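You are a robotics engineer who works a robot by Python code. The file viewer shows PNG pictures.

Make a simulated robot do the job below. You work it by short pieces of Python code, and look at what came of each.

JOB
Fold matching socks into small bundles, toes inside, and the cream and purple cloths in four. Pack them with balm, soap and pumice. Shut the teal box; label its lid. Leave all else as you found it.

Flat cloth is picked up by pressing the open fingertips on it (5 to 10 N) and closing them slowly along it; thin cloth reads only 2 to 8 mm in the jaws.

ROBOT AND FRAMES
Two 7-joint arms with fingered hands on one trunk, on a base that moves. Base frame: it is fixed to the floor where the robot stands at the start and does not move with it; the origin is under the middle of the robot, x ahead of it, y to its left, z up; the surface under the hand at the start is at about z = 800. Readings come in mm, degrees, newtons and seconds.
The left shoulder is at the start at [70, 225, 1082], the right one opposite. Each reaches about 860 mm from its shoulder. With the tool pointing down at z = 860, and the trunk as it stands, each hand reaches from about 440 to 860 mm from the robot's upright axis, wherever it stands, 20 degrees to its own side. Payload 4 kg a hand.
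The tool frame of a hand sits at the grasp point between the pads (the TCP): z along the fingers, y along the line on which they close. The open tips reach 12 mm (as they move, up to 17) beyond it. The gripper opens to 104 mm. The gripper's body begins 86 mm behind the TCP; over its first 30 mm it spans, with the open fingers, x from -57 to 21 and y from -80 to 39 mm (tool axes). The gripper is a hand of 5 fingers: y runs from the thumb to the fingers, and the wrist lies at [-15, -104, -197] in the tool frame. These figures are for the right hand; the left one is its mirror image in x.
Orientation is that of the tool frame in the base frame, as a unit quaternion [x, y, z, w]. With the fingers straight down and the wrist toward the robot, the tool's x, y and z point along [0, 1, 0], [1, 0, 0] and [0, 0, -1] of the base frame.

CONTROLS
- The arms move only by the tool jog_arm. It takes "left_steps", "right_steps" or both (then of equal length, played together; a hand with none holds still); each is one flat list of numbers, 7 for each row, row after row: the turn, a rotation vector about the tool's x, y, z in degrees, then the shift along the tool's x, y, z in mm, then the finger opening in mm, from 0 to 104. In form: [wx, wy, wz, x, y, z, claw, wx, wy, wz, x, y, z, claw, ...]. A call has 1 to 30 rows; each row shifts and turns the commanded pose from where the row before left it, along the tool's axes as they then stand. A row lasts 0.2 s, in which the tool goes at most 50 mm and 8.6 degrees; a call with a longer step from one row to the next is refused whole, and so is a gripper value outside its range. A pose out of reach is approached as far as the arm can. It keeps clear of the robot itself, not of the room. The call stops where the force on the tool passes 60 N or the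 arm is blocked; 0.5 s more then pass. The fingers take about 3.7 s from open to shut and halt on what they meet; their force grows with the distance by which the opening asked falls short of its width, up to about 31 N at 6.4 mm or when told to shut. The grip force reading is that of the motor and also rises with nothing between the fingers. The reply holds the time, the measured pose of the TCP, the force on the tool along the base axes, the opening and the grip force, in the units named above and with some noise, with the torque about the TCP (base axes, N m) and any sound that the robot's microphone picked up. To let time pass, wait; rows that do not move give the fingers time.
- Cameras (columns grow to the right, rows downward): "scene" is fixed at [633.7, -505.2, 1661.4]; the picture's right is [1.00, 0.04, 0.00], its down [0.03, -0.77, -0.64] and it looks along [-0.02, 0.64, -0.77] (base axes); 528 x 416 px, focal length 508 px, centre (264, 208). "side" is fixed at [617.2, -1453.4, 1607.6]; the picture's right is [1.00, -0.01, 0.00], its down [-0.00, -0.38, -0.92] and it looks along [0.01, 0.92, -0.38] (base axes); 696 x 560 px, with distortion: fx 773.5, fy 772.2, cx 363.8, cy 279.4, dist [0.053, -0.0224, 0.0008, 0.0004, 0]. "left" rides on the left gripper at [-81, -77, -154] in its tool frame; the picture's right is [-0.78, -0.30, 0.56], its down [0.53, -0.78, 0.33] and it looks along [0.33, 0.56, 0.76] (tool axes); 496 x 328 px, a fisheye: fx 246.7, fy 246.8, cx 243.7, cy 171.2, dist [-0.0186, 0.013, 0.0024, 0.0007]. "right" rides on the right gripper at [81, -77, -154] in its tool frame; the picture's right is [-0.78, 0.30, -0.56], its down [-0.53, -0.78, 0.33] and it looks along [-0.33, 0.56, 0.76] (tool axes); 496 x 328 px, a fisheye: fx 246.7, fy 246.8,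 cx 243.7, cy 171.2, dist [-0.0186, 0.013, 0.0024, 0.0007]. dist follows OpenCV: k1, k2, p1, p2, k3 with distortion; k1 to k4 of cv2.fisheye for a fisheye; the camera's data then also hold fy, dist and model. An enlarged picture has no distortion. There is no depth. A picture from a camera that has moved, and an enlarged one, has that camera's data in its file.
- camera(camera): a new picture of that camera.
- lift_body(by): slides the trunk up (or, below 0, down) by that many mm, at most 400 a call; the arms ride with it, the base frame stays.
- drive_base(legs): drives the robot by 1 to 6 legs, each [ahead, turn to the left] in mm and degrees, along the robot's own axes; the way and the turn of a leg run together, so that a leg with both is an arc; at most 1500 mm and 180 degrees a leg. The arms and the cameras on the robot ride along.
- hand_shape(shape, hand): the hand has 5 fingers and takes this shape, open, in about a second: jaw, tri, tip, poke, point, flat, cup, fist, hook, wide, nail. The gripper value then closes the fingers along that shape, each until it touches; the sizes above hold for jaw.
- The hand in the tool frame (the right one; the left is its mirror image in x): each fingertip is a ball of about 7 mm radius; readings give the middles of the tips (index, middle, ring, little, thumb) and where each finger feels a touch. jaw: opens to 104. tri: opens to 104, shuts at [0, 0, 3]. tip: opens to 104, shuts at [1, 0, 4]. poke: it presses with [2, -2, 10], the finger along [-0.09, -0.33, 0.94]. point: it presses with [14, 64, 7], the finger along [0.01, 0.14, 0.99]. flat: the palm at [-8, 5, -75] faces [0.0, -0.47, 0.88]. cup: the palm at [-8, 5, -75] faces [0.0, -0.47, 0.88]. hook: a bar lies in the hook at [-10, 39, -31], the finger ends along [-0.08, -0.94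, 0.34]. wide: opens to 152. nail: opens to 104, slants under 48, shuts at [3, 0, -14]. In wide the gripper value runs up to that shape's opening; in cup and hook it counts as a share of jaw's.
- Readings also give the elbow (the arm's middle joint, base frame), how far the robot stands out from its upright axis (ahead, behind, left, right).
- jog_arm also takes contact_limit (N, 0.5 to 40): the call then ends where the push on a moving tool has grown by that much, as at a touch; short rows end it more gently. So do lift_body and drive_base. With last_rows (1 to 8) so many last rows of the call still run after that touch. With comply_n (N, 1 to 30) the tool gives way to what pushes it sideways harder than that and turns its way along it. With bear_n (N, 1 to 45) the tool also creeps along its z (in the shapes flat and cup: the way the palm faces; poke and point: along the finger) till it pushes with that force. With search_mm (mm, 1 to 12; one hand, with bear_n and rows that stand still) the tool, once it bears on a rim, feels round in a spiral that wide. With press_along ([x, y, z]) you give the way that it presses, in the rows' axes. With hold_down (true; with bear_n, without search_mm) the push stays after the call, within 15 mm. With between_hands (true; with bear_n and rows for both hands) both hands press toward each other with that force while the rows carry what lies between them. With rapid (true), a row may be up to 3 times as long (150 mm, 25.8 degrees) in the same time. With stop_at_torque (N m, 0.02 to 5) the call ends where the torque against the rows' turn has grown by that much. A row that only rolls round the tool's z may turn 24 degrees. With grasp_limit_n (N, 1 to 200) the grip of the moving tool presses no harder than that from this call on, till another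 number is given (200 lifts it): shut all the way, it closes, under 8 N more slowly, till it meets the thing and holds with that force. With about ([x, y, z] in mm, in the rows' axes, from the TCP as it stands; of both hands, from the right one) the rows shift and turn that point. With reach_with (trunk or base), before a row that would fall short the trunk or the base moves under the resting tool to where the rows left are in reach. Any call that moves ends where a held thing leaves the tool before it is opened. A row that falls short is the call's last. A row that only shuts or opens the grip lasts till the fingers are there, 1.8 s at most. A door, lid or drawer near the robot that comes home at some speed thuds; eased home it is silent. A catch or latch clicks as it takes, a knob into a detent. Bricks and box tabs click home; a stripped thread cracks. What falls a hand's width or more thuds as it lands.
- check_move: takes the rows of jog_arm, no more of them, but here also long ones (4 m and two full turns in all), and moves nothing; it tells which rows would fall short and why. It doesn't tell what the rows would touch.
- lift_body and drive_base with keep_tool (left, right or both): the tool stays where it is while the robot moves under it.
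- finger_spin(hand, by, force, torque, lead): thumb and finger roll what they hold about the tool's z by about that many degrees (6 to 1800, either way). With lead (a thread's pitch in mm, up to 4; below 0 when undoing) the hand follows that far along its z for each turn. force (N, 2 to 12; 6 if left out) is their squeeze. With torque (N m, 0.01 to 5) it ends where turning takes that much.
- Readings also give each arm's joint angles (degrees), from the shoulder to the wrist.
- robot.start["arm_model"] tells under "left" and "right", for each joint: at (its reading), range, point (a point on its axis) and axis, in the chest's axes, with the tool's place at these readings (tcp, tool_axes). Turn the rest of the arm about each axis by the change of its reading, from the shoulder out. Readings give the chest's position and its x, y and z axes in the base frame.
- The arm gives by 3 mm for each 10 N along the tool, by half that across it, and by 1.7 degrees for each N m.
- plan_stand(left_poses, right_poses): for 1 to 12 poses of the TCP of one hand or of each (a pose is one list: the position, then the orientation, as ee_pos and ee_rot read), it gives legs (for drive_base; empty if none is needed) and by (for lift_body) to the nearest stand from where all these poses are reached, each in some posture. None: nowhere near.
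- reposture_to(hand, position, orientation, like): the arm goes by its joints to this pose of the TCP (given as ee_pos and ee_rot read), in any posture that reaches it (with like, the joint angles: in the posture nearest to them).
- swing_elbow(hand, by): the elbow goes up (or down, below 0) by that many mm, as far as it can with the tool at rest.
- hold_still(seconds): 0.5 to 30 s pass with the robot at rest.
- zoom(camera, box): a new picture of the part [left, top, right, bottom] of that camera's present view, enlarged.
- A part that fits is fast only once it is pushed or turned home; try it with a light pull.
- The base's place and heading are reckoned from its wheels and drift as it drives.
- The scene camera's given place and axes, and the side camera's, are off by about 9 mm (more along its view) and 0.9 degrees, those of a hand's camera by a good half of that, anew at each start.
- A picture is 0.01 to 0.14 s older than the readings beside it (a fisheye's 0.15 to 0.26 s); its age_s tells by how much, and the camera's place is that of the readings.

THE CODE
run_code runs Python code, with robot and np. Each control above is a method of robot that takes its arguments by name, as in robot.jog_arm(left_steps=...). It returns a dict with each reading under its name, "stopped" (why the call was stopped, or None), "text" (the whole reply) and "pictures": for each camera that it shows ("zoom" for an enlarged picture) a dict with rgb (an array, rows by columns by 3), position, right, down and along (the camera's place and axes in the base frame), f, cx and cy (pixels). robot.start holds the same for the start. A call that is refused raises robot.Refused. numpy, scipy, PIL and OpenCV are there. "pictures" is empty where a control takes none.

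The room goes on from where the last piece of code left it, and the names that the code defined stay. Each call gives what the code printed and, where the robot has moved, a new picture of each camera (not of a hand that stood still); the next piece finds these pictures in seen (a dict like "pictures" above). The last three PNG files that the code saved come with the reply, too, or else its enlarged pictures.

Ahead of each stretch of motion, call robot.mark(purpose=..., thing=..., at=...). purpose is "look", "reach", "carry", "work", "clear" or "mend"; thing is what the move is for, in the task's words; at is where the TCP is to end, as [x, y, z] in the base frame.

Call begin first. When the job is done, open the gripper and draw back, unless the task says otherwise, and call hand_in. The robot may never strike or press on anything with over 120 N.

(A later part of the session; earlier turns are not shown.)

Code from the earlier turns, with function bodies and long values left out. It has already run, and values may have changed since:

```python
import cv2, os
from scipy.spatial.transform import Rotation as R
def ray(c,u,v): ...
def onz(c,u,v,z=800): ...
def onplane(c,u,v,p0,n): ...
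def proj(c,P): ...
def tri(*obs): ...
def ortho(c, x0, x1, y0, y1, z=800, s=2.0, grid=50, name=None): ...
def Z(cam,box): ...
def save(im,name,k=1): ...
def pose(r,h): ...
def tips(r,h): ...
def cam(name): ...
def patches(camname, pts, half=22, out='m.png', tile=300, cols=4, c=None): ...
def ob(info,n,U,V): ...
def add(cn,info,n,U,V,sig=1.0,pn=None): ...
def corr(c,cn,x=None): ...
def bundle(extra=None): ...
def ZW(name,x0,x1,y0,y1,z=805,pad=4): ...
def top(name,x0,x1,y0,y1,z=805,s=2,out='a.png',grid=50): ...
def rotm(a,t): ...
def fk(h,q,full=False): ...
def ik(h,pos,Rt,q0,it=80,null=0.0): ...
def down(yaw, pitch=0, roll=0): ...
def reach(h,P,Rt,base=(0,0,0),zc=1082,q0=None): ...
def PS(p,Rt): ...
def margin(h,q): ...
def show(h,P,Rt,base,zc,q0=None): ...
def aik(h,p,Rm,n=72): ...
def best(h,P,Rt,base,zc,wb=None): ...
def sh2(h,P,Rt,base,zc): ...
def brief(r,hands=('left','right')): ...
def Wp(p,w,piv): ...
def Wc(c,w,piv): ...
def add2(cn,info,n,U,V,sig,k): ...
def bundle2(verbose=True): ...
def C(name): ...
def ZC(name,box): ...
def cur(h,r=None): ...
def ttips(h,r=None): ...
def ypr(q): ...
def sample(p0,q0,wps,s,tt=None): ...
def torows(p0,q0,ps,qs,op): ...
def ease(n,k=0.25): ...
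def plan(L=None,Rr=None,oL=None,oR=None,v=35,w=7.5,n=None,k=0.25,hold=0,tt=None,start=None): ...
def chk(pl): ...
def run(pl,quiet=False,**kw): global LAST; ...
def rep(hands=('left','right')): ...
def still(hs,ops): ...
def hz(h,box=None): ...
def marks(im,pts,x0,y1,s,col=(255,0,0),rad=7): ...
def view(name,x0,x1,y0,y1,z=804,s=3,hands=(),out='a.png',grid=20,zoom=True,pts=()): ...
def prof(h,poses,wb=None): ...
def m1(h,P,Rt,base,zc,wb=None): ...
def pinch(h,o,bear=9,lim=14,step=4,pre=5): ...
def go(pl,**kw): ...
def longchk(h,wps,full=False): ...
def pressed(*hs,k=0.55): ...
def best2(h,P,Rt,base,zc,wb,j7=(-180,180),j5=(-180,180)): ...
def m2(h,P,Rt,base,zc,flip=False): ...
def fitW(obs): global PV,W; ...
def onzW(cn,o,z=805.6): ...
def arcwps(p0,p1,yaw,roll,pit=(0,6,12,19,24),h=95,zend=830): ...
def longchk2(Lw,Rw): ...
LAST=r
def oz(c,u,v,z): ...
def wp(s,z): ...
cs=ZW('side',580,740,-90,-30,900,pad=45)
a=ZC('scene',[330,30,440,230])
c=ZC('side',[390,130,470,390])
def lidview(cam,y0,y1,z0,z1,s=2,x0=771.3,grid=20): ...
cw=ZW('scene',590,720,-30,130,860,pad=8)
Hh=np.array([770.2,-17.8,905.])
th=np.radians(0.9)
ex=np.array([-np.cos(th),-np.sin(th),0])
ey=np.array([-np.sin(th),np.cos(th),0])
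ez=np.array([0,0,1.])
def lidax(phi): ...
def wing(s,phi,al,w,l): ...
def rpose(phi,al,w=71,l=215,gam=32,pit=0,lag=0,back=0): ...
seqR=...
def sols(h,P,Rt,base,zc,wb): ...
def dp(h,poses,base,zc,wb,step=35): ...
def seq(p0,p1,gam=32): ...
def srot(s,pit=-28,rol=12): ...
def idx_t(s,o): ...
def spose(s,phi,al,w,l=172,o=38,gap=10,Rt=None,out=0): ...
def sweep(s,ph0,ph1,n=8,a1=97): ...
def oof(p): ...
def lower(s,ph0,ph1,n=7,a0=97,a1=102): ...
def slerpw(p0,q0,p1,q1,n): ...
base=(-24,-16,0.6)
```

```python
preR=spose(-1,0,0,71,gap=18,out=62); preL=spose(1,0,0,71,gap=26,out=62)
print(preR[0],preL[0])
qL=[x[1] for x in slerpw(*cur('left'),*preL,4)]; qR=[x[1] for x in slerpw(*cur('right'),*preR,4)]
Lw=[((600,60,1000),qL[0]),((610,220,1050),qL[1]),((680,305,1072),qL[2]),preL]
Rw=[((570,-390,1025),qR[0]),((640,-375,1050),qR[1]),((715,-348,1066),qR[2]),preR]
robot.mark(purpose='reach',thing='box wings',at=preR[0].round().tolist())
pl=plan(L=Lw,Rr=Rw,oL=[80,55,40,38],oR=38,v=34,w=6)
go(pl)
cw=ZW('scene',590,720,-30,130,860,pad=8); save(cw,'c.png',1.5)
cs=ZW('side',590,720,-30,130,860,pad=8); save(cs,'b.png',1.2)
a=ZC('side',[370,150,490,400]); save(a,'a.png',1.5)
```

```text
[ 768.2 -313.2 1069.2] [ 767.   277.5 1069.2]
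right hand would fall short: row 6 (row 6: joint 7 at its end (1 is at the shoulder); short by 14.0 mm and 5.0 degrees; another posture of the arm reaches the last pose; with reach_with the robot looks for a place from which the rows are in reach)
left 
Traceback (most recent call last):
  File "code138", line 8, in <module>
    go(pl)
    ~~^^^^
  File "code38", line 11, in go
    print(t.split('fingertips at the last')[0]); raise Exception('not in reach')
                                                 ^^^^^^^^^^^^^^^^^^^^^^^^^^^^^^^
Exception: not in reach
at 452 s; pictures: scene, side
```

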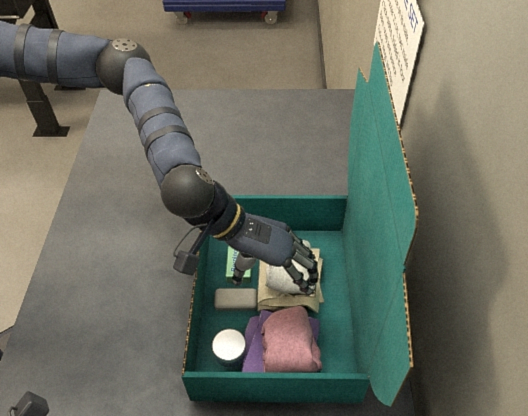

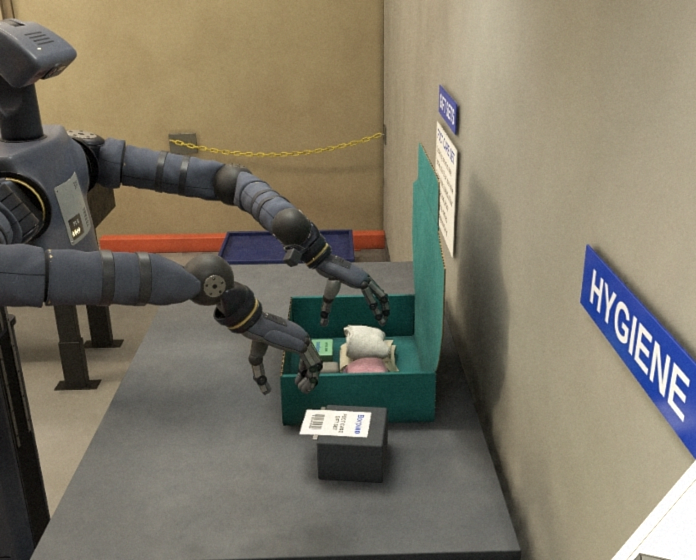

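```python
def chk2(pl):
    t=robot.check_move(**{h+'_steps':x[:210] for h,x in pl.items()})['text']; return t.split('fingertips at the last')[0][:230].replace('\n',' ')
for rol in (12,20,28):
    Rt=srot(-1,rol=rol); pre=spose(-1,0,0,71,gap=18,out=62,Rt=Rt)
    for q1 in (down(5,-10,10),down(-5,-10,15),down(10,-20,10)):
        qq=[x[1] for x in slerpw((0,0,0),q1,(0,0,0),Rt,3)]
        Rw=[((570,-380,1025),q1),((640,-365,1050),qq[0]),((715,-345,1066),qq[1]),pre]
        pl=plan(Rr=Rw,oR=38,v=34,w=7.5)
        print(rol,ypr(q1),len(pl['right'])//7,chk2(pl))
print(ypr(srot(-1)))
```

```text
12 [  5. -10.  10.] 15 every row is in reach right 
12 [ -5. -10.  15.] 16 every row is in reach right 
12 [ 10. -20.  10.] 16 every row is in reach right 
20 [  5. -10.  10.] 14 every row is in reach right 
20 [ -5. -10.  15.] 15 every row is in reach right 
20 [ 10. -20.  10.] 15 every row is in reach right 
28 [  5. -10.  10.] 13 every row is in reach right 
28 [ -5. -10.  15.] 14 every row is in reach right 
28 [ 10. -20.  10.] 14 every row is in reach right 
[-26.6  -5.6  79.4]
at 454 s; pictures: scene, side
```

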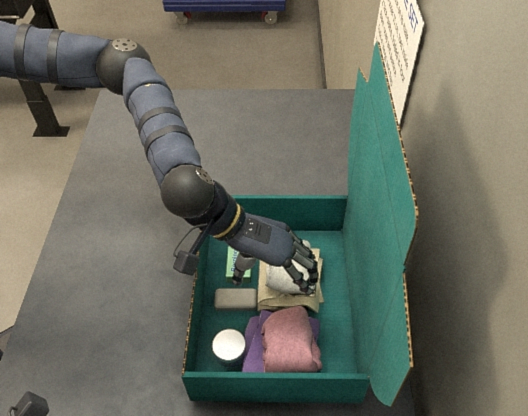

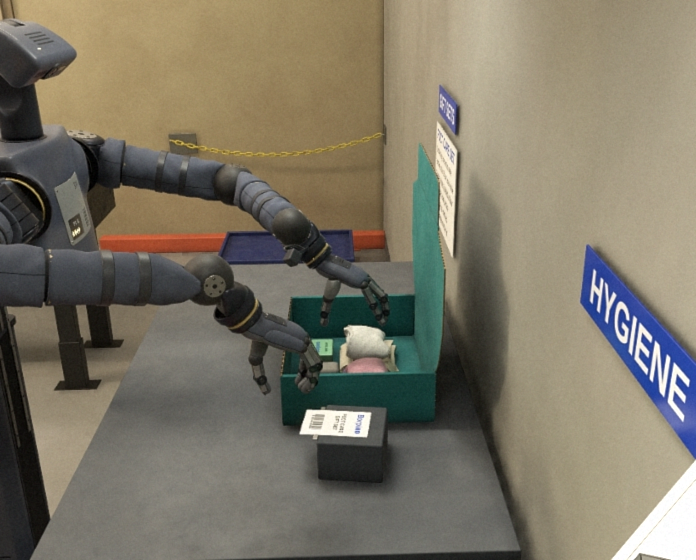

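```python
srot.__defaults__=(-28,18)
preR=spose(-1,0,0,71,gap=18,out=62); preL=spose(1,0,0,71,gap=26,out=62)
q1=down(0,-10,12); qq=[x[1] for x in slerpw((0,0,0),q1,*preR,3)]
qL=[x[1] for x in slerpw(*cur('left'),*preL,4)]
Lw=[((600,60,1000),qL[0]),((610,220,1050),qL[1]),((680,290,1072),qL[2]),preL]
Rw=[((570,-380,1025),q1),((640,-365,1050),qq[0]),((715,-340,1066),qq[1]),preR]
robot.mark(purpose='reach',thing='box wings',at=preR[0].round().tolist())
pl=plan(L=Lw,Rr=Rw,oL=[80,55,40,38],oR=38,v=34,w=6)
go(pl); print(ttips('left').round(1),ttips('right').round(1))
cw=ZW('scene',590,720,-30,130,860,pad=8); save(cw,'c.png',1.5)
cs=ZW('side',590,720,-30,130,860,pad=8); save(cs,'b.png',1.2)
```

```text
t 459.3 stopped: None
  left [ 768.4  278.1 1067.4] ypr [ 27.5  -8.3 -73.8] F [ 0.6  0.3 -0.5] open 40.0 grip 0.1 q [58, 40, -47, 56, 119, -20, 12] elb [268.0, 402.0, 1090.0]
  right [ 768.  -314.4 1067.3] ypr [-26.2  -8.3  73.8] F [-5.4 -2.6 -3.5] open 38.9 grip 0.0 q [58, 41, -47, 54, -56, 22, -173] elb [269.0, -454.0, 1094.0]
    left joints allow a turn about the tool's z of : [40.0, 0.0]
    right joints allow a turn about the tool's z of : [80.0, 0.0]
[[ 794.4  285.2 1075.5]
 [ 793.   289.7 1059.4]
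 [ 792.7  297.2 1044.8]
 [ 788.   314.3 1033.4]
 [ 745.7  262.4 1063.1]] [[ 792.6 -320.4 1075.3]
 [ 793.  -326.1 1059. ]
 [ 791.7 -334.4 1045.5]
 [ 788.5 -350.6 1034.3]
 [ 744.9 -299.7 1062.8]]
at 459 s; pictures: scene, right, left, side, c.png, b.png
```

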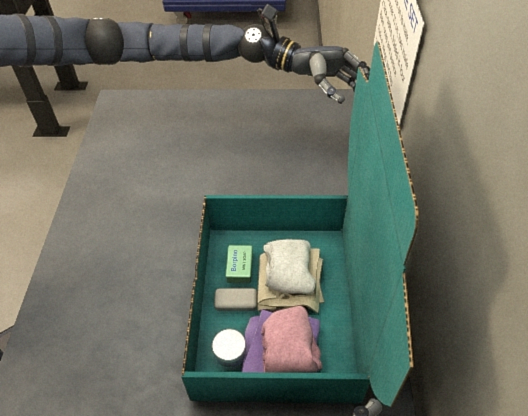

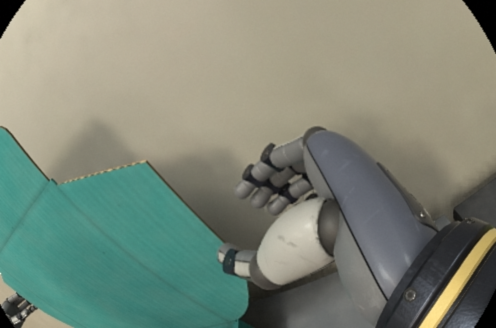

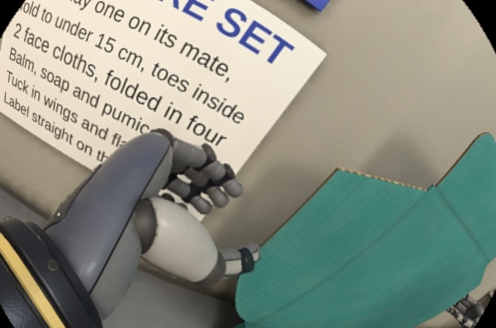

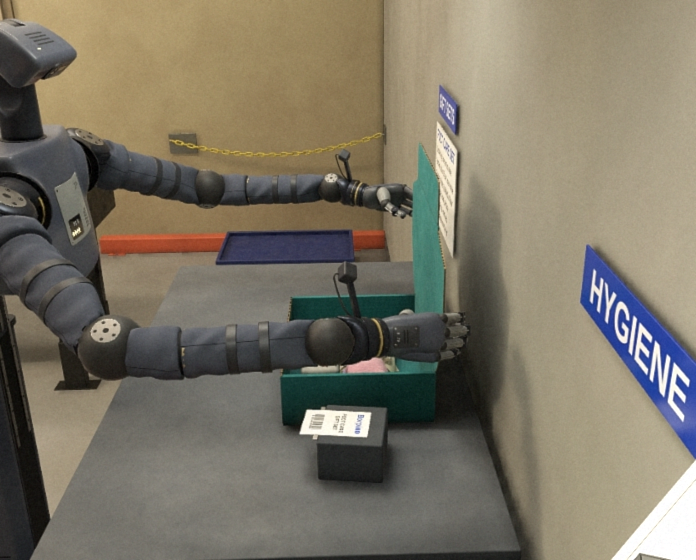

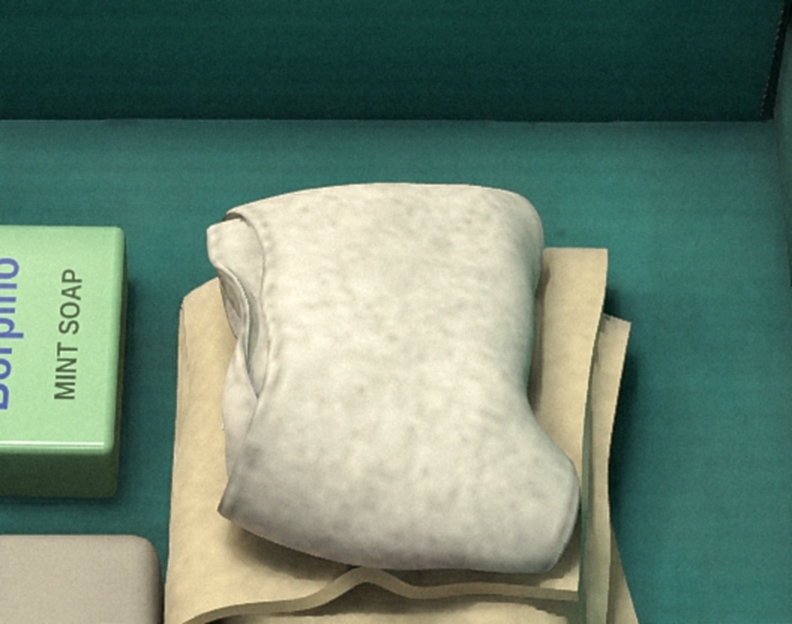

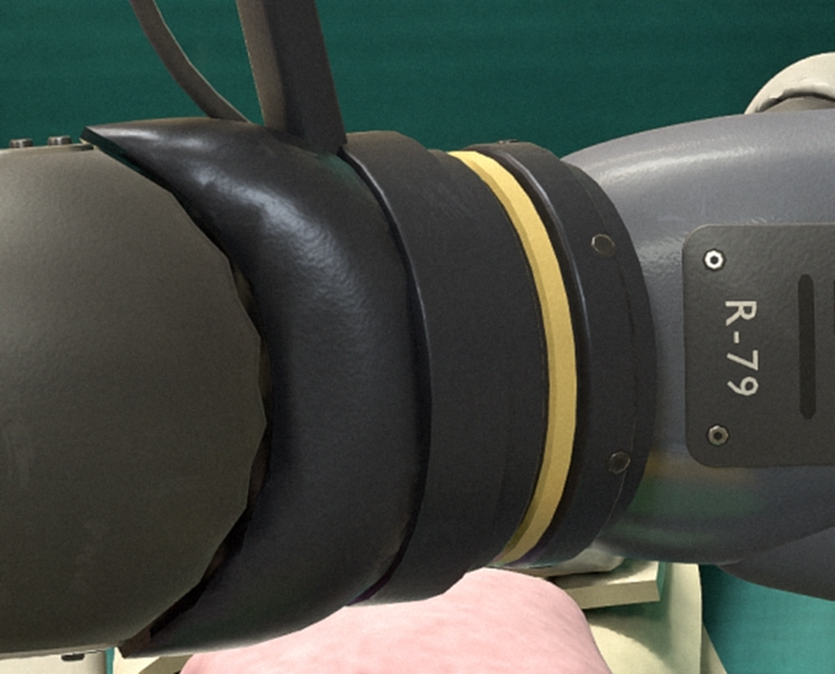

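```python
pts={}
for nm,A,B in [('far left',(208,228),(292,771)),('far left top',(228,216),(307,761)),('near left',(220,510),(301,866)),('near right',(578,490),(468,853)),('near right2',(553,569),(460,884)),('far right',(538,205),(449,783))]:
    p,e=tri((cw,A[0]/1.5,A[1]/1.5),(c,B[0]/1.8,B[1]/1.8)); pts[nm]=p; print(nm,p,e)
Pp=np.array(list(pts.values())); print(np.linalg.norm(Pp[:,None,:2]-Pp[None,:,:2],axis=2).round(0))
inR=spose(-1,0,0,71,gap=16); inL=spose(1,0,0,71,gap=34)
longchk('right',[inR]+sweep(-1,0,3)+lower(-1,3,52)); longchk('left',[inL]+sweep(1,3,6)+lower(1,6,52))
print(inL[0]+inL[1].apply([0,-27.5,2.5]), wing(1,0,0,46,160)[0])
```

```text
far left [604.2  66.4 869.8] [0.1, 0.1]
far left top [611.2  65.7 876.3] [1.7, 1.7]
near left [609.2  -7.5 848.8] [0.2, 0.2]
near right [700.3  -1.1 851.8] [0.9, 0.9]
near right2 [694.6 -19.  842.5] [0.3, 0.3]
far right [693.4  91.9 848.3] [0.0, 0.0]
[[  0.   7.  74. 117. 124.  93.]
 [  7.   0.  73. 111. 119.  86.]
 [ 74.  73.   0.  91.  86. 130.]
 [117. 111.  91.   0.  19.  93.]
 [124. 119.  86.  19.   0. 111.]
 [ 93.  86. 130.  93. 111.   0.]]
right every row is in reach

left every row is in reach

[ 753.   201.8 1063.8] [ 766.8  198.2 1065. ]
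at 459 s; pictures: scene, side
```

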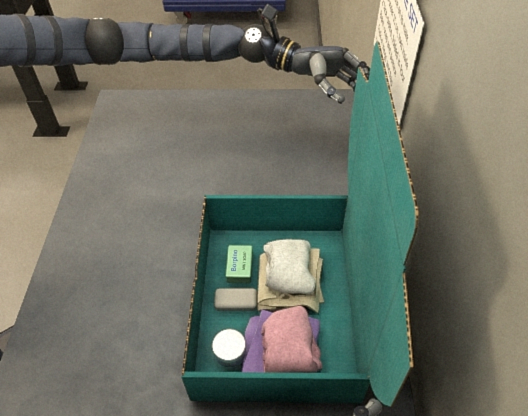

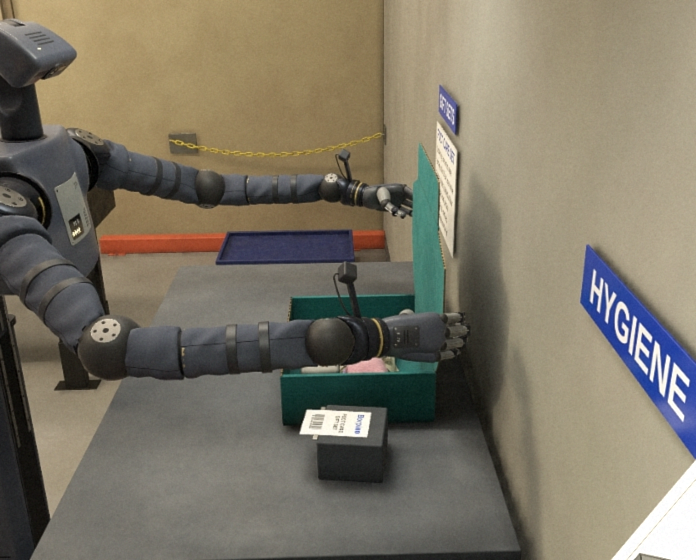

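```python
robot.mark(purpose='reach',thing='box wings',at=inR[0].round().tolist())
go(plan(L=[inL],Rr=[inR],v=16))
robot.mark(purpose='work',thing='right wing',at=sweep(-1,0,2)[-1][0].round().tolist())
sw=[spose(-1,2*min(1,t*4),97*t,71-12*t) for t in np.linspace(0,1,9)[1:]]
r=go(plan(Rr=sw,v=13,k=0.2))
print(r['text'][-600:])
a=ZC('scene',[290,30,440,416]); save(a,'a.png',1.6)
save(C('right'),'b.png',1.8); save(C('left'),'c.png',1.8)
```

```text
t 460.7 stopped: None
  left [ 776.3  216.3 1068.5] ypr [ 27.5  -8.  -74.2] F [ 0.1  1.9 -1.1] open 40.0 grip 0.1 q [62, 38, -58, 59, 111, -11, 26] elb [283.0, 391.0, 1101.0]
  right [ 764.7 -251.8 1068.9] ypr [-25.7  -8.3  73.7] F [-3.5 -3.3 -3.6] open 38.9 grip 0.0 q [60, 41, -56, 63, -68, 13, -155] elb [273.0, -451.0, 1097.0]
    left joints allow a turn about the tool's z of : [0.0, 0.0]
    right joints allow a turn about the tool's z of : [0.0, 0.0]
t 463.2 stopped: None
  right [ 683.4 -185.6 1066.6] ypr [-25.8  -8.3  74.4] F [-3.6 -4.9 -4.8] open 38.9 grip 0.0 q [87, 52, -108, 91, -42, -20, -153] elb [262.0, -495.0, 1200.0]
    right_touch : [[11.6, 22.0, -71.9], None, None, None, None]
    right joints allow a turn about the tool's z of : [40.0, -110.0]
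ht_shape: jaw
right_fingertips: [[5.7, 25.6, 4.0], [-11.5, 26.1, 3.9], [-27.0, 26.6, 0.0], [-42.7, 29.2, -12.0], [0.3, -27.6, 3.1]]
right_touch: [[11.6, 22.0, -71.9], -, -, -, -]
right_joint angles: [86.8, 51.6, -108.2, 90.9, -42.2, -20.2, -152.7]
right_elbow: [262.0, -495.0, 1200.0]
right joints allow a turn about the tool's z of: [40.0, -110.0]
trunk travel left (down, up): [-714.0, 226.0]
robot x, y, heading: [-28.2, -24.4, 0.5]
stands out: [840.0, 270.0, 490.0, 550.0]
chest position: [-29.1, -24.8, 1218.5]
chest axes: [[1.0, 0.0052, -0.0003], [-0.0052, 1.0, 0.0003], [0.0003, -0.0003, 1.0]]
at 464 s; pictures: scene, right, left, side, a.png, b.png, c.png
```

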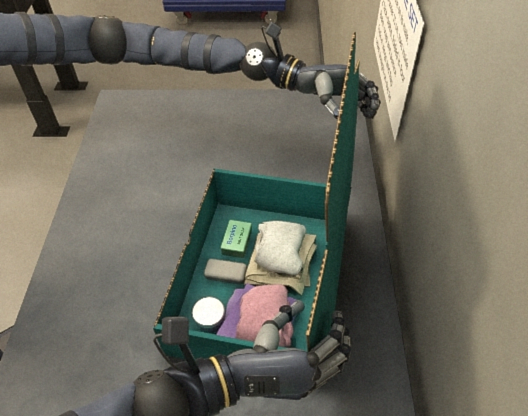

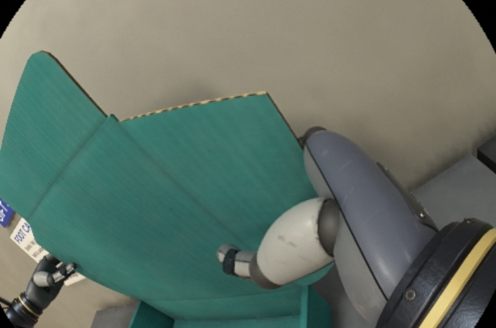

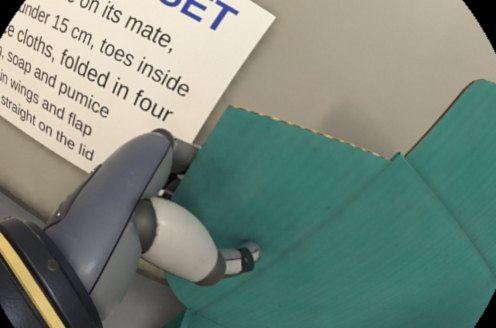

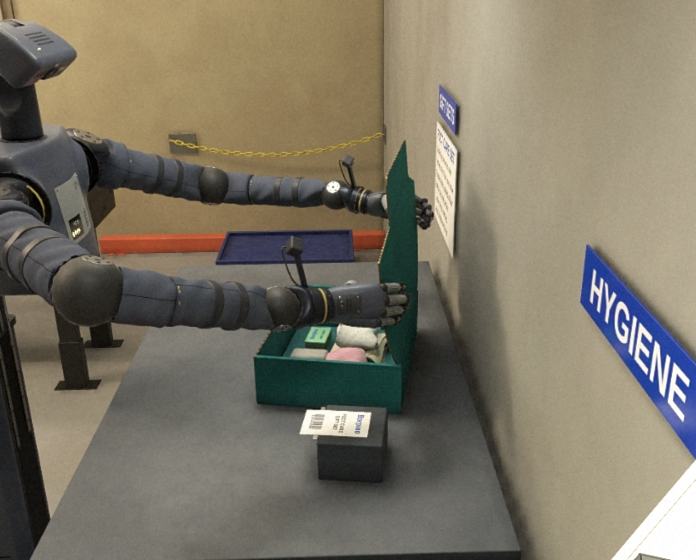

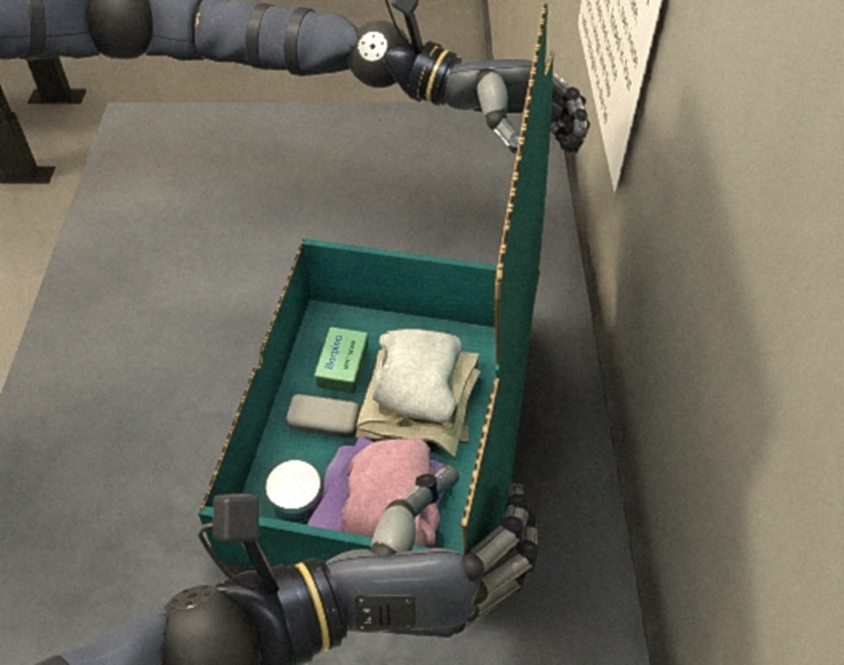

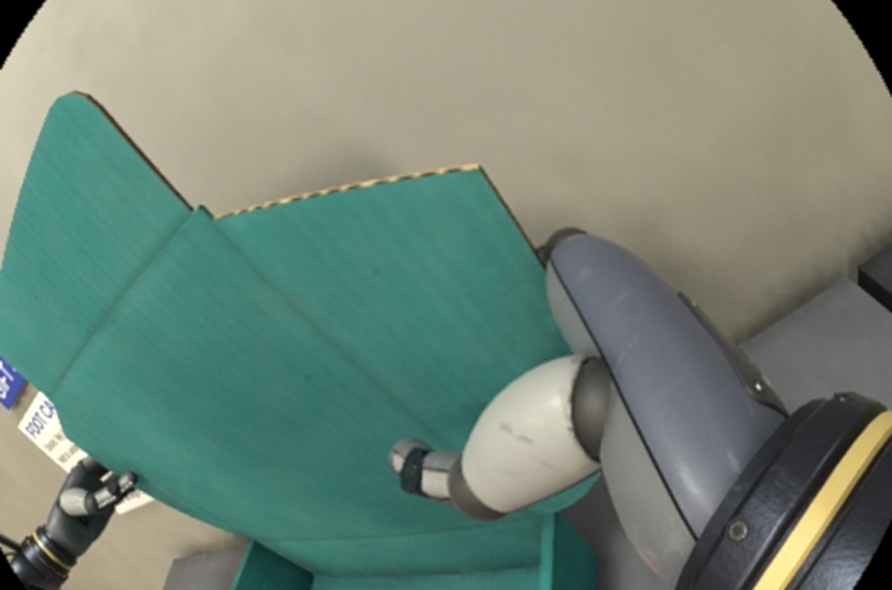

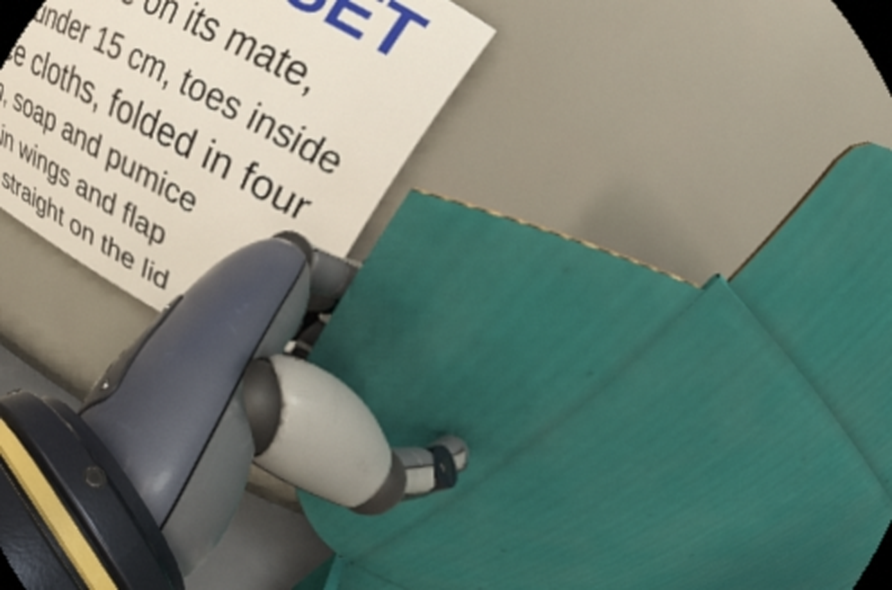

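```python
rep()
s1=ZC('scene',[140,150,360,360]); save(s1,'a.png',2)
s2=ZC('side',[240,270,440,420]); save(s2,'b.png',1.5)
s3=ZC('scene',[280,20,400,350]); s4=ZC('side',[340,130,450,330])
save(np.hstack([s3['rgb'][:,150:380],cv2.resize(s4['rgb'],None,fx=416/s4['rgb'].shape[0],fy=416/s4['rgb'].shape[0])[:,130:390]]),'c.png',2.2)
cR=C('right'); cL=C('left'); print(s2['rgb'].shape,s4['rgb'].shape)
```

```text
t 463.2 stopped: None
  left [ 776.5  216.5 1068.4] ypr [ 27.5  -8.  -74.2] F [-0.2  1.8 -1.1] open 39.6 grip 0.0 q [62, 38, -58, 59, 111, -11, 26] elb [283.0, 391.0, 1101.0]
  right [ 683.4 -185.6 1066.6] ypr [-25.8  -8.3  74.4] F [-3.6 -4.9 -4.8] open 38.9 grip 0.0 q [87, 52, -108, 91, -42, -20, -153] elb [262.0, -495.0, 1200.0]
    right_touch : [[11.6, 22.0, -71.9], None, None, None, None]
    right joints allow a turn about the tool's z of : [40.0, -110.0]
(562, 696, 3) (562, 696, 3)
at 464 s; pictures: a.png, b.png, c.png
```

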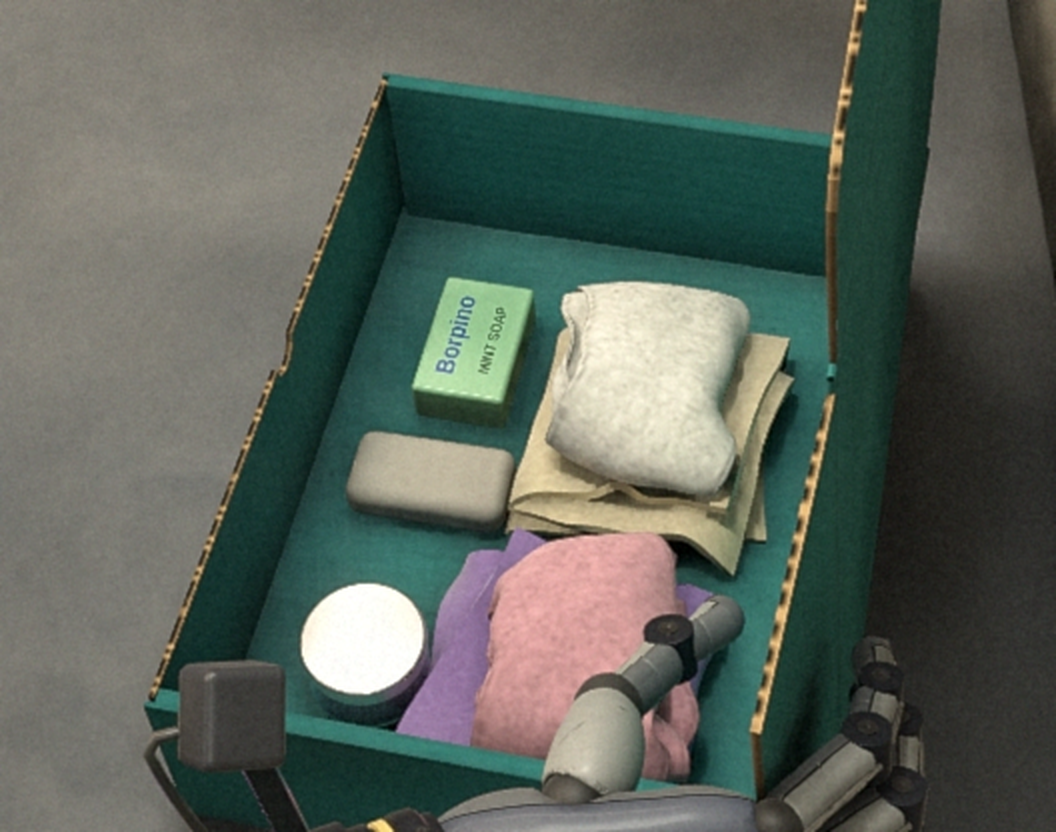

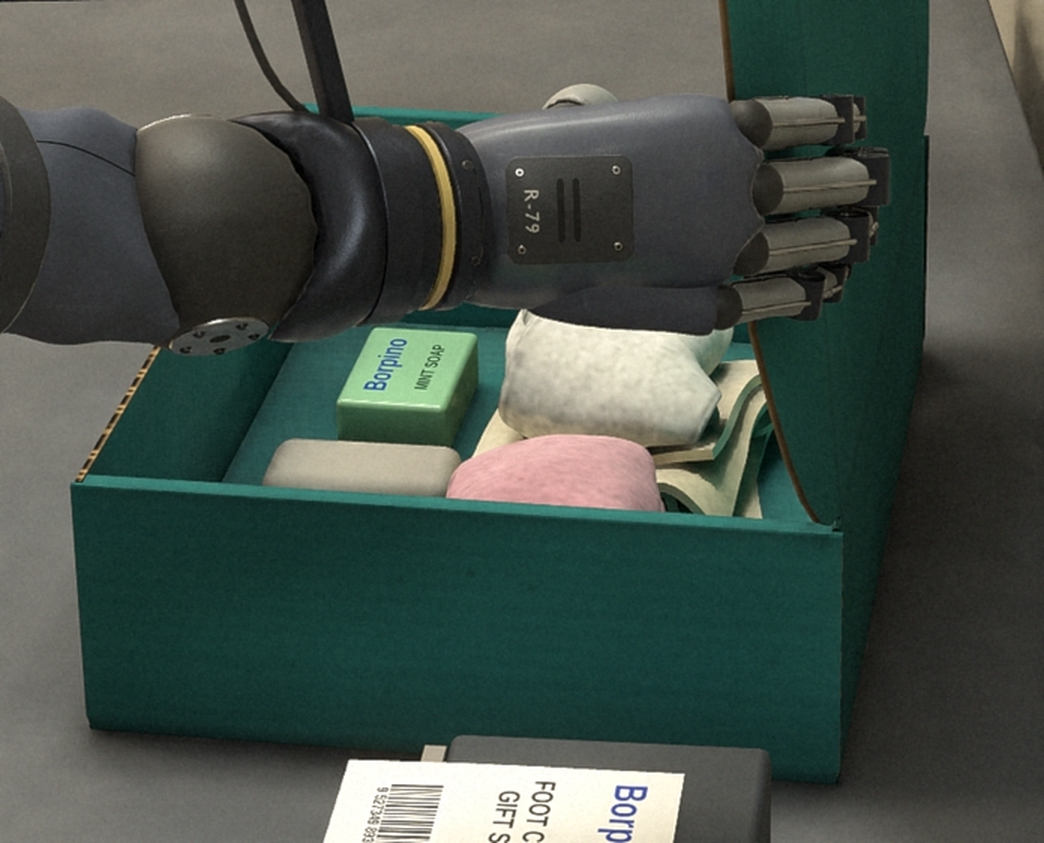

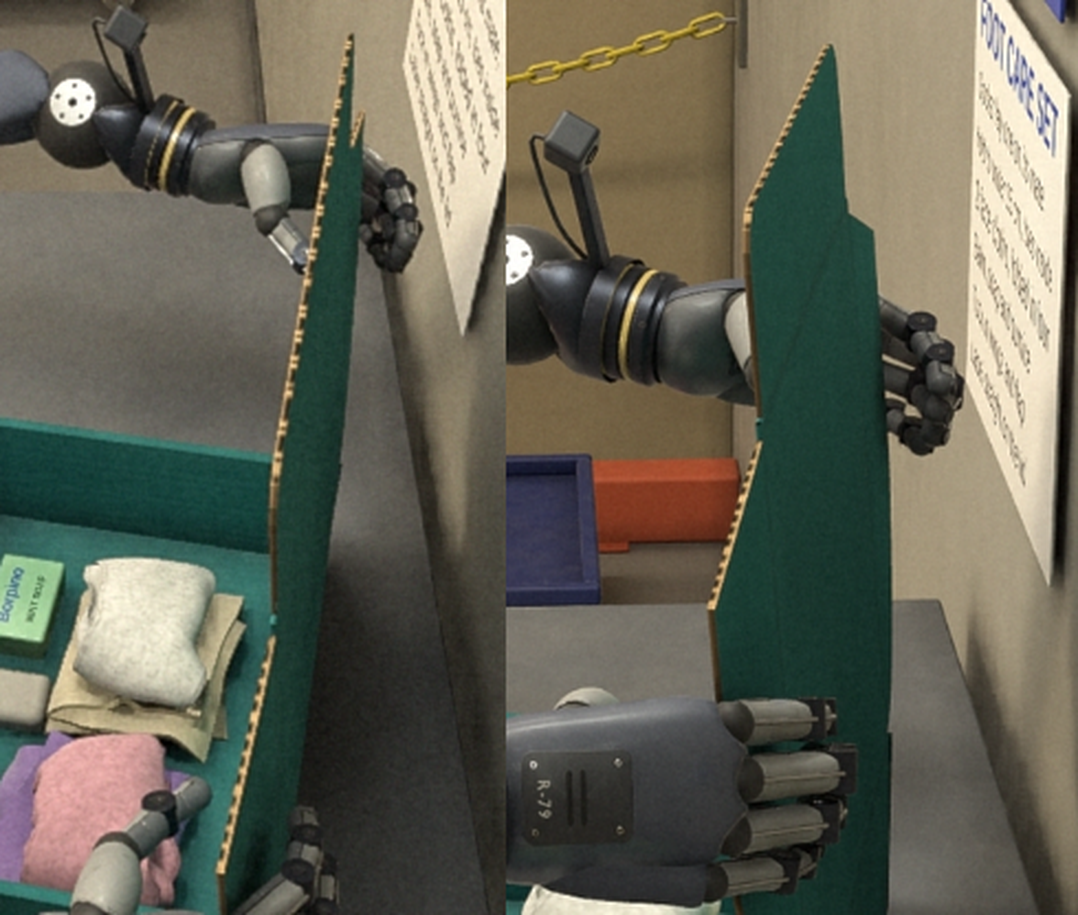

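```python
frt=tri((s1,147/2,707/2),(s2,72/1.5,484/1.5)); print('frt',frt)
print('flt',onz(s1,385/2,74/2,905.4)); print('frb',onz(s2,91/1.5,728/1.5,802.5),'brb',onz(s2,839/1.5,783/1.5,802.5),'hR',onz(s2,843/1.5,534/1.5,904))
kk=416/562
def sc(u,v): return (s3,u/2.2+150,v/2.2)
def sd(u,v): return (s4,(u/2.2-230+130)/kk,v/2.2/kk)
F={}
for nm,A,B in [('flapTL',(351,35),(828,45)),('Lwing tip',(362,114),(874,231)),('flapTR',(277,465),(749,215)),('flaprootR',(273,615),(759,420)),('Rwing root',(271,640),(759,443)),('Rwing tip',(222,873),(712,607))]:
    F[nm],e=tri(sc(*A),sd(*B)); print(nm,F[nm],e)
print(ttips('right').round(1)); print(ttips('left').round(1))
```

```text
frt (array([ 433. , -128.3,  906. ]), [0.5, 0.5])
flt [495.4 234.8 905.4]
frb [ 433.6 -128.5  802.5] brb [ 712.8 -175.6  802.5] hR [ 713.3 -171.6  904. ]
flapTL [ 736.7  164.8 1259.4] [0.1, 0.1]
Lwing tip [ 767.4  269.  1143. ] [1.1, 1.1]
flapTR [ 684.9 -138.1 1259.6] [0.4, 0.4]
flaprootR [ 688.7 -151.9 1182.4] [0.2, 0.2]
Rwing root [ 688.2 -160.  1175.7] [0.3, 0.3]
Rwing tip [ 667.1 -249.4 1143.1] [0.1, 0.1]
[[ 707.9 -191.5 1074.7]
 [ 708.5 -197.  1058.4]
 [ 707.3 -205.2 1044.7]
 [ 704.3 -221.3 1033.3]
 [ 660.2 -171.  1062.1]]
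[[ 802.5  223.7 1076.4]
 [ 801.2  228.1 1060.2]
 [ 800.8  235.4 1045.6]
 [ 796.   252.4 1034. ]
 [ 753.8  200.8 1064.3]]
at 464 s; pictures: none, as the robot has not moved
```

```python
def setbox(hx,hy,yaw):
    global Hh,ex,ey
    t=np.radians(yaw); Hh=np.array([hx,hy,905.]); ex=np.array([-np.cos(t),-np.sin(t),0]); ey=np.array([-np.sin(t),np.cos(t),0])
setbox(744.1,5.2,-9.75)
def totool(h,P): p,q=cur(h); return q.inv().apply(np.array(P)-p)
for l in (150,175,200): print('R edge',l,totool('right',wing(-1,5.6,5.5,95,l)[0]).round(1),'crease',totool('right',wing(-1,5.6,5.5,0,l)[0]).round(1))
for l in (150,175,200): print('L edge',l,totool('left',wing(1,5.6,-1,95,l)[0]).round(1),'crease',totool('left',wing(1,5.6,-1,0,l)[0]).round(1))
print(wing(-1,5.6,5.5,95,239)[0],wing(1,5.6,-1,95,239)[0])
def lever(s,phi,al,theta,lE=220,gam=8,Et=(11,18.5,-72.5)):
    E=wing(s,phi,al,95,lE)[0]; eL,eN=lidax(phi); t=np.radians(theta); g=np.radians(gam)
    z=-s*ey*np.cos(t)-eN*np.sin(t); y=-eN*np.cos(t)+s*ey*np.sin(t); z=z*np.cos(g)-eL*np.sin(g)
    Rt=R.from_matrix(np.c_[np.cross(y,z),y,z]); return E-Rt.apply([-s*Et[0],Et[1],Et[2]]),Rt
B0=np.array([744.1,5.2,-9.75]); B1=np.array([755,-15,0.])
def stage1(s):
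    out=[]
    for al in np.linspace(12,57,6):
        setbox(*(B0+(B1-B0)*(al-12)/45)); out.append(lever(s,4,al,al+17.5))
    return out
def stage2(s):
    setbox(*B1); return [lever(s,4,al,74.5,Et=(11,18.5+4*(al-57)/40,-72.5)) for al in np.linspace(65,97,5)]
Lw=stage1(1)+stage2(1); Rw=stage1(-1)+stage2(-1)
for w_ in Rw: print(w_[0].round(0),ypr(w_[1]),(w_[0]+w_[1].apply([-15,-104,-197])).round(0))
longchk2(Lw,Rw)
```

```text
R edge 150 [-32.5  19.8 -55.9] crease [-4.1  2.8 33.1]
R edge 175 [ -8.6  21.1 -63.3] crease [19.8  4.1 25.8]
R edge 200 [ 15.2  22.4 -70.6] crease [43.6  5.3 18.4]
L edge 150 [ 29.1  21.6 -39.9] crease [  1.1 -36.7  29.7]
L edge 175 [  5.5  23.1 -48.1] crease [-22.5 -35.2  21.5]
L edge 200 [-18.1  24.7 -56.3] crease [-46.1 -33.7  13.3]
[ 667.4 -250.1 1142. ] [ 767.6  270.  1143. ]
[ 697. -182. 1103.] [-39.3  -3.5  84. ] [ 491. -269. 1103.]
[ 702. -187. 1103.] [-46.4  -3.1  84.5] [ 487. -248. 1101.]
[ 707. -191. 1103.] [-53.4  -2.7  85. ] [ 486. -225. 1100.]
[ 713. -194. 1103.] [-60.5  -2.2  85.3] [ 489. -201. 1100.]
[ 718. -197. 1103.] [-67.5  -1.7  85.6] [ 496. -177. 1100.]
[ 724. -200. 1102.] [-74.5  -1.1  85.9] [ 506. -153. 1100.]
[ 718. -188. 1102.] [-74.5  -1.1  85.9] [ 499. -140. 1099.]
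[ 713. -175. 1102.] [-74.5  -1.1  85.9] [ 495. -127. 1099.]
[ 709. -161. 1101.] [-74.5  -1.1  85.9] [ 491. -113. 1099.]
[ 708. -147. 1101.] [-74.5  -1.1  85.9] [ 490.  -99. 1099.]
[ 709. -133. 1101.] [-74.5  -1.1  85.9] [ 490.  -85. 1099.]
every row is in reach
at 464 s; pictures: scene, side
```

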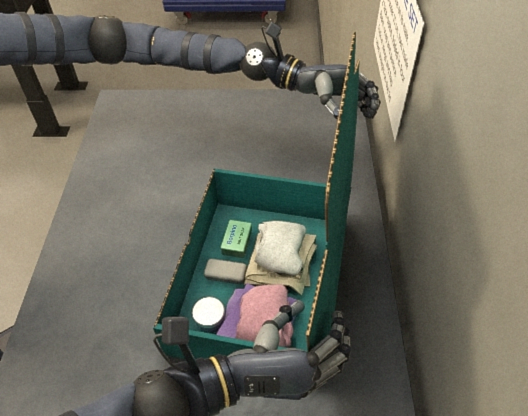

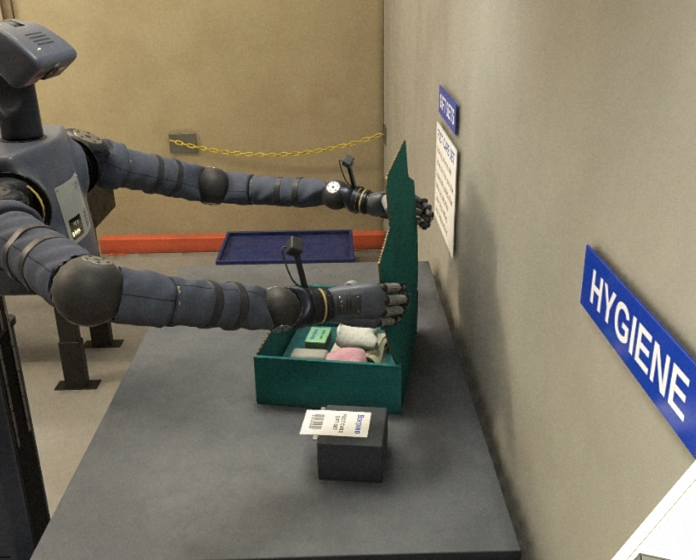

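```python
Lw=stage1(1); Rw=stage1(-1); tt=np.array([0.3,0.44,0.58,0.72,0.86,1.0])
robot.mark(purpose='work',thing='box wings',at=Rw[-1][0].round().tolist())
pl=plan(L=Lw,Rr=Rw,oL=[12]*6,oR=[12]*6,n=24,k=0.15,tt=tt)
r=go(pl,contact_limit=25)
a=ZC('scene',[150,20,430,400]); save(a,'a.png',1.8)
save(C('right'),'b.png',1.6); save(C('left'),'c.png',1.6)
```

```text
t 468.1 stopped: stopped in row 17 (left hand): the held thing left the tool; the commanded pose is now the measured one
  left [ 739.6  187.1 1103.5] ypr [ 50.6  -2.8 -85.7] F [ 1.1  2.5 -2.5] open 12.6 grip 0.0 q [87, 43, -106, 87, 161, 44, 21] elb [292.0, 413.0, 1199.0]
  right [ 710.7 -195.  1100.6] ypr [-58.7  -2.9  85.2] F [-3.7 -3.3 -5. ] open 10.8 grip 0.8 q [90, 40, -112, 96, -11, -64, -162] elb [307.0, -447.0, 1213.0]
    left_touch : [[-10.0, 21.0, -63.9], None, None, [48.0, 17.4, -60.8], None]
    right_touch : [None, None, None, [-48.5, 16.0, -64.8], [0.2, -4.9, 5.0]]
    left joints allow a turn about the tool's z of : [140.0, 0.0]
    right joints allow a turn about the tool's z of : [360.0, -70.0]
    stopped in row 17 (left hand) : the held thing left the tool; the commanded pose is now the measured one
at 468 s; pictures: scene, right, left, side, a.png, b.png, c.png
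```

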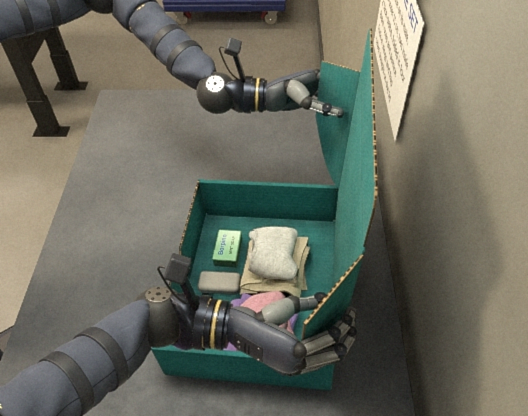

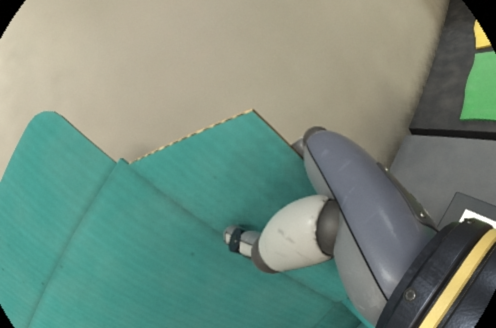

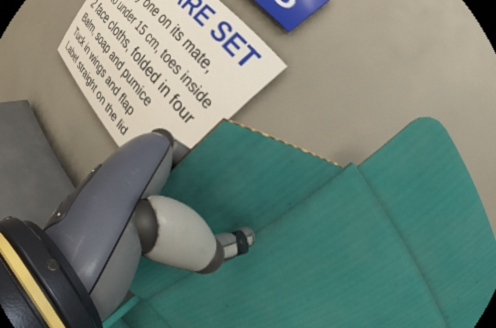

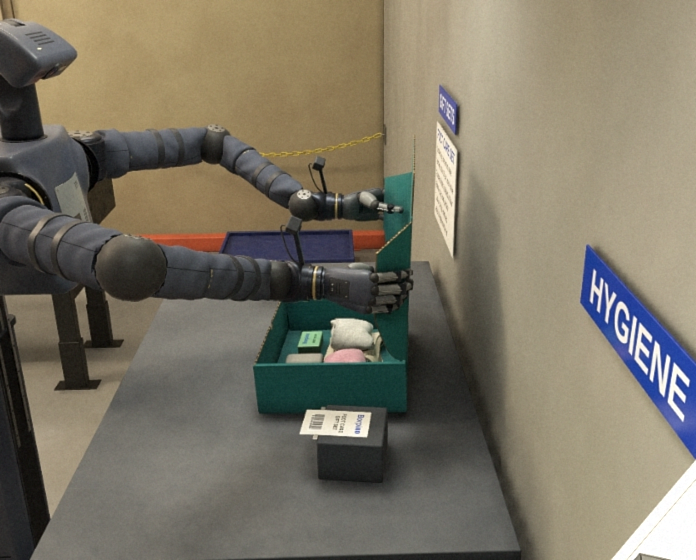

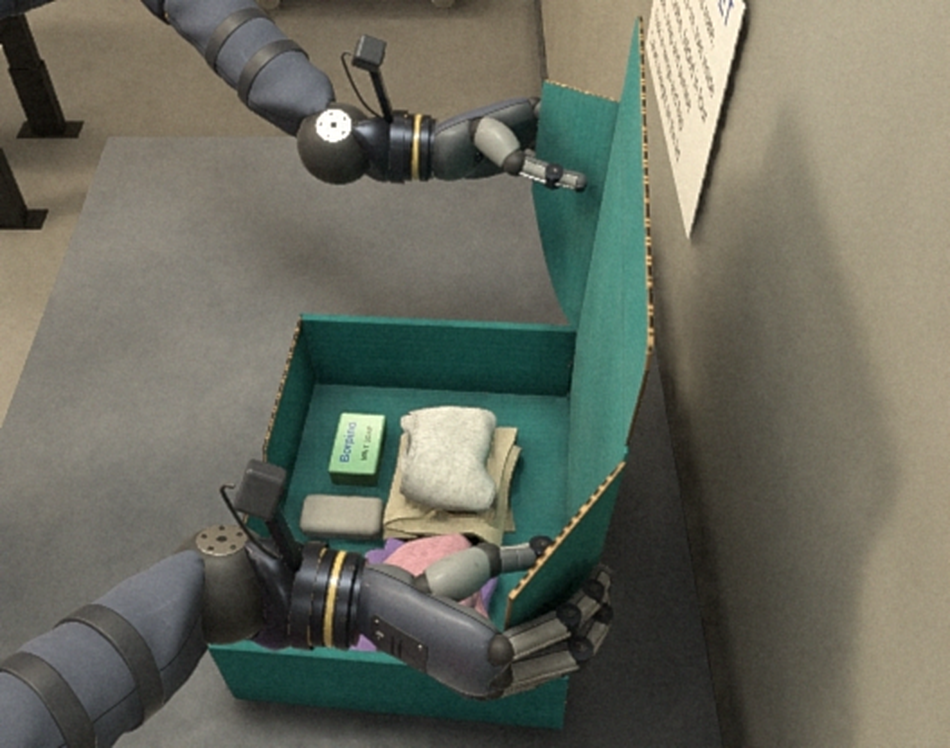

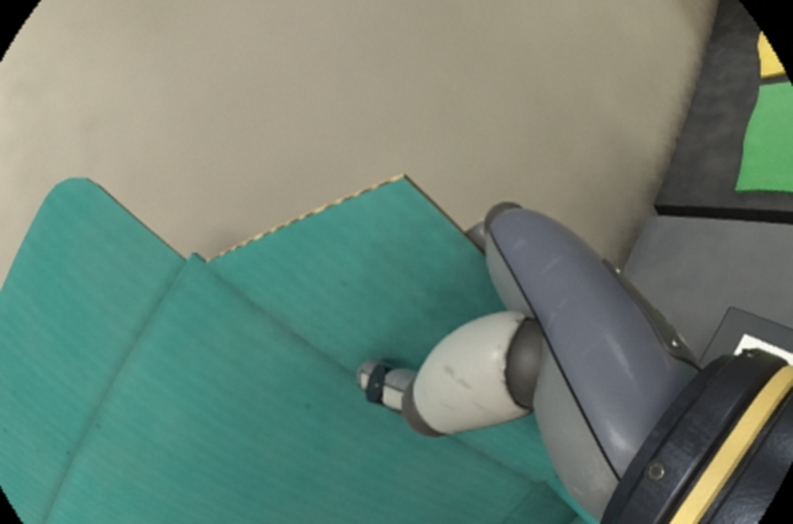

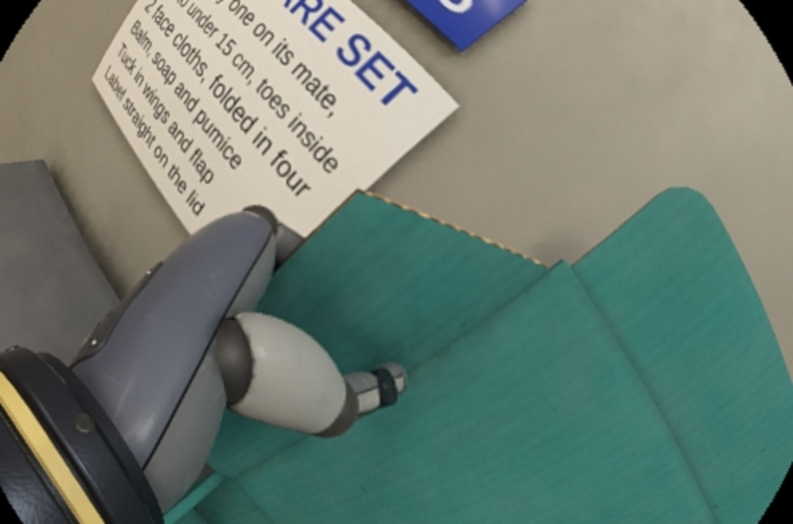

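```python
from scipy.optimize import least_squares
def feats(x):
    hx,hy,yaw,phi,aL,aR,be=x; setbox(hx,hy,yaw); eL,eN=lidax(phi); b=np.radians(be); ef=eL*np.cos(b)+eN*np.sin(b)
    return dict(frt=Hh+284*ex-184.3*ey,flt=Hh+284*ex+184.3*ey,frb=Hh+283.5*ex-184.3*ey-102.5*ez,flb=Hh+283.5*ex+184.3*ey-102.5*ez,hR=Hh-184.3*ey-1*ez,brb=Hh-0*ex-184.3*ey-102.5*ez,
      Lt=wing(1,phi,aL,95,239)[0],Rt=wing(-1,phi,aR,95,239)[0],Lr=wing(1,phi,aL,2,271)[0],Rr=wing(-1,phi,aR,2,271)[0],
      cR=Hh+279*eL-169*ey,cL=Hh+279*eL+169*ey,fR=Hh+280*eL+75*ef-146*ey,fL=Hh+280*eL+75*ef+146*ey)
def fitbox(obs,x0):
    def res(x):
        Fq=feats(x); return np.concatenate([(proj(c_,[Fq[n]])[0]-[u,v])*np.linalg.norm(Fq[n]-c_['position'])/c_['f'] for c_,u,v,n in obs]+[1e-3*(np.array(x)-x0)])
    s=least_squares(res,x0,loss='soft_l1',f_scale=2); print(s.x.round(1),'res',np.abs(s.fun[:-7]).reshape(-1,2).max(1).round(1)); feats(s.x); return s.x
cR=C('right'); cL=C('left')
obs=[(a,301/1.8,315/1.8,'flt'),(a,562/1.8,729/1.8,'brb'),(a,238/1.8,699/1.8,'frb'),(a,546/1.8,80/1.8,'Lt'),(a,511/1.8,597/1.8,'Rt'),(a,622/1.8,464/1.8,'Rr'),
 (cR,404/1.6,175/1.6,'Rt'),(cR,206/1.6,260/1.6,'Rr'),(cR,194/1.6,254/1.6,'cR'),(cL,360/1.6,189/1.6,'Lt'),(cL,551/1.6,266/1.6,'Lr'),(cL,564/1.6,261/1.6,'cL')]
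X=fitbox(obs,np.array([745,-5,-4,3,40,40,0.]))
for h,s,al in (('left',1,X[4]),('right',-1,X[5])):
    print(h,[totool(h,wing(s,X[3],al,w,l)[0]).round(0) for w,l in ((95,220),(95,165),(0,205))])
```

```text
[737.1   2.7  -3.7  -0.9  33.8  39.5   0. ] res [ 1.7  0.3  0.5  7.4  0.7  2.4 18.1 18.2 18.  18.5 15.4 13.5]
left [array([-16.,  30., -72.]), array([ 39.,  27., -68.]), array([-8., -4., 18.])]
right [array([ 20.,  13., -63.]), array([-35.,   9., -59.]), array([ 13., -14.,  29.])]
at 468 s; pictures: none, as the robot has not moved
```

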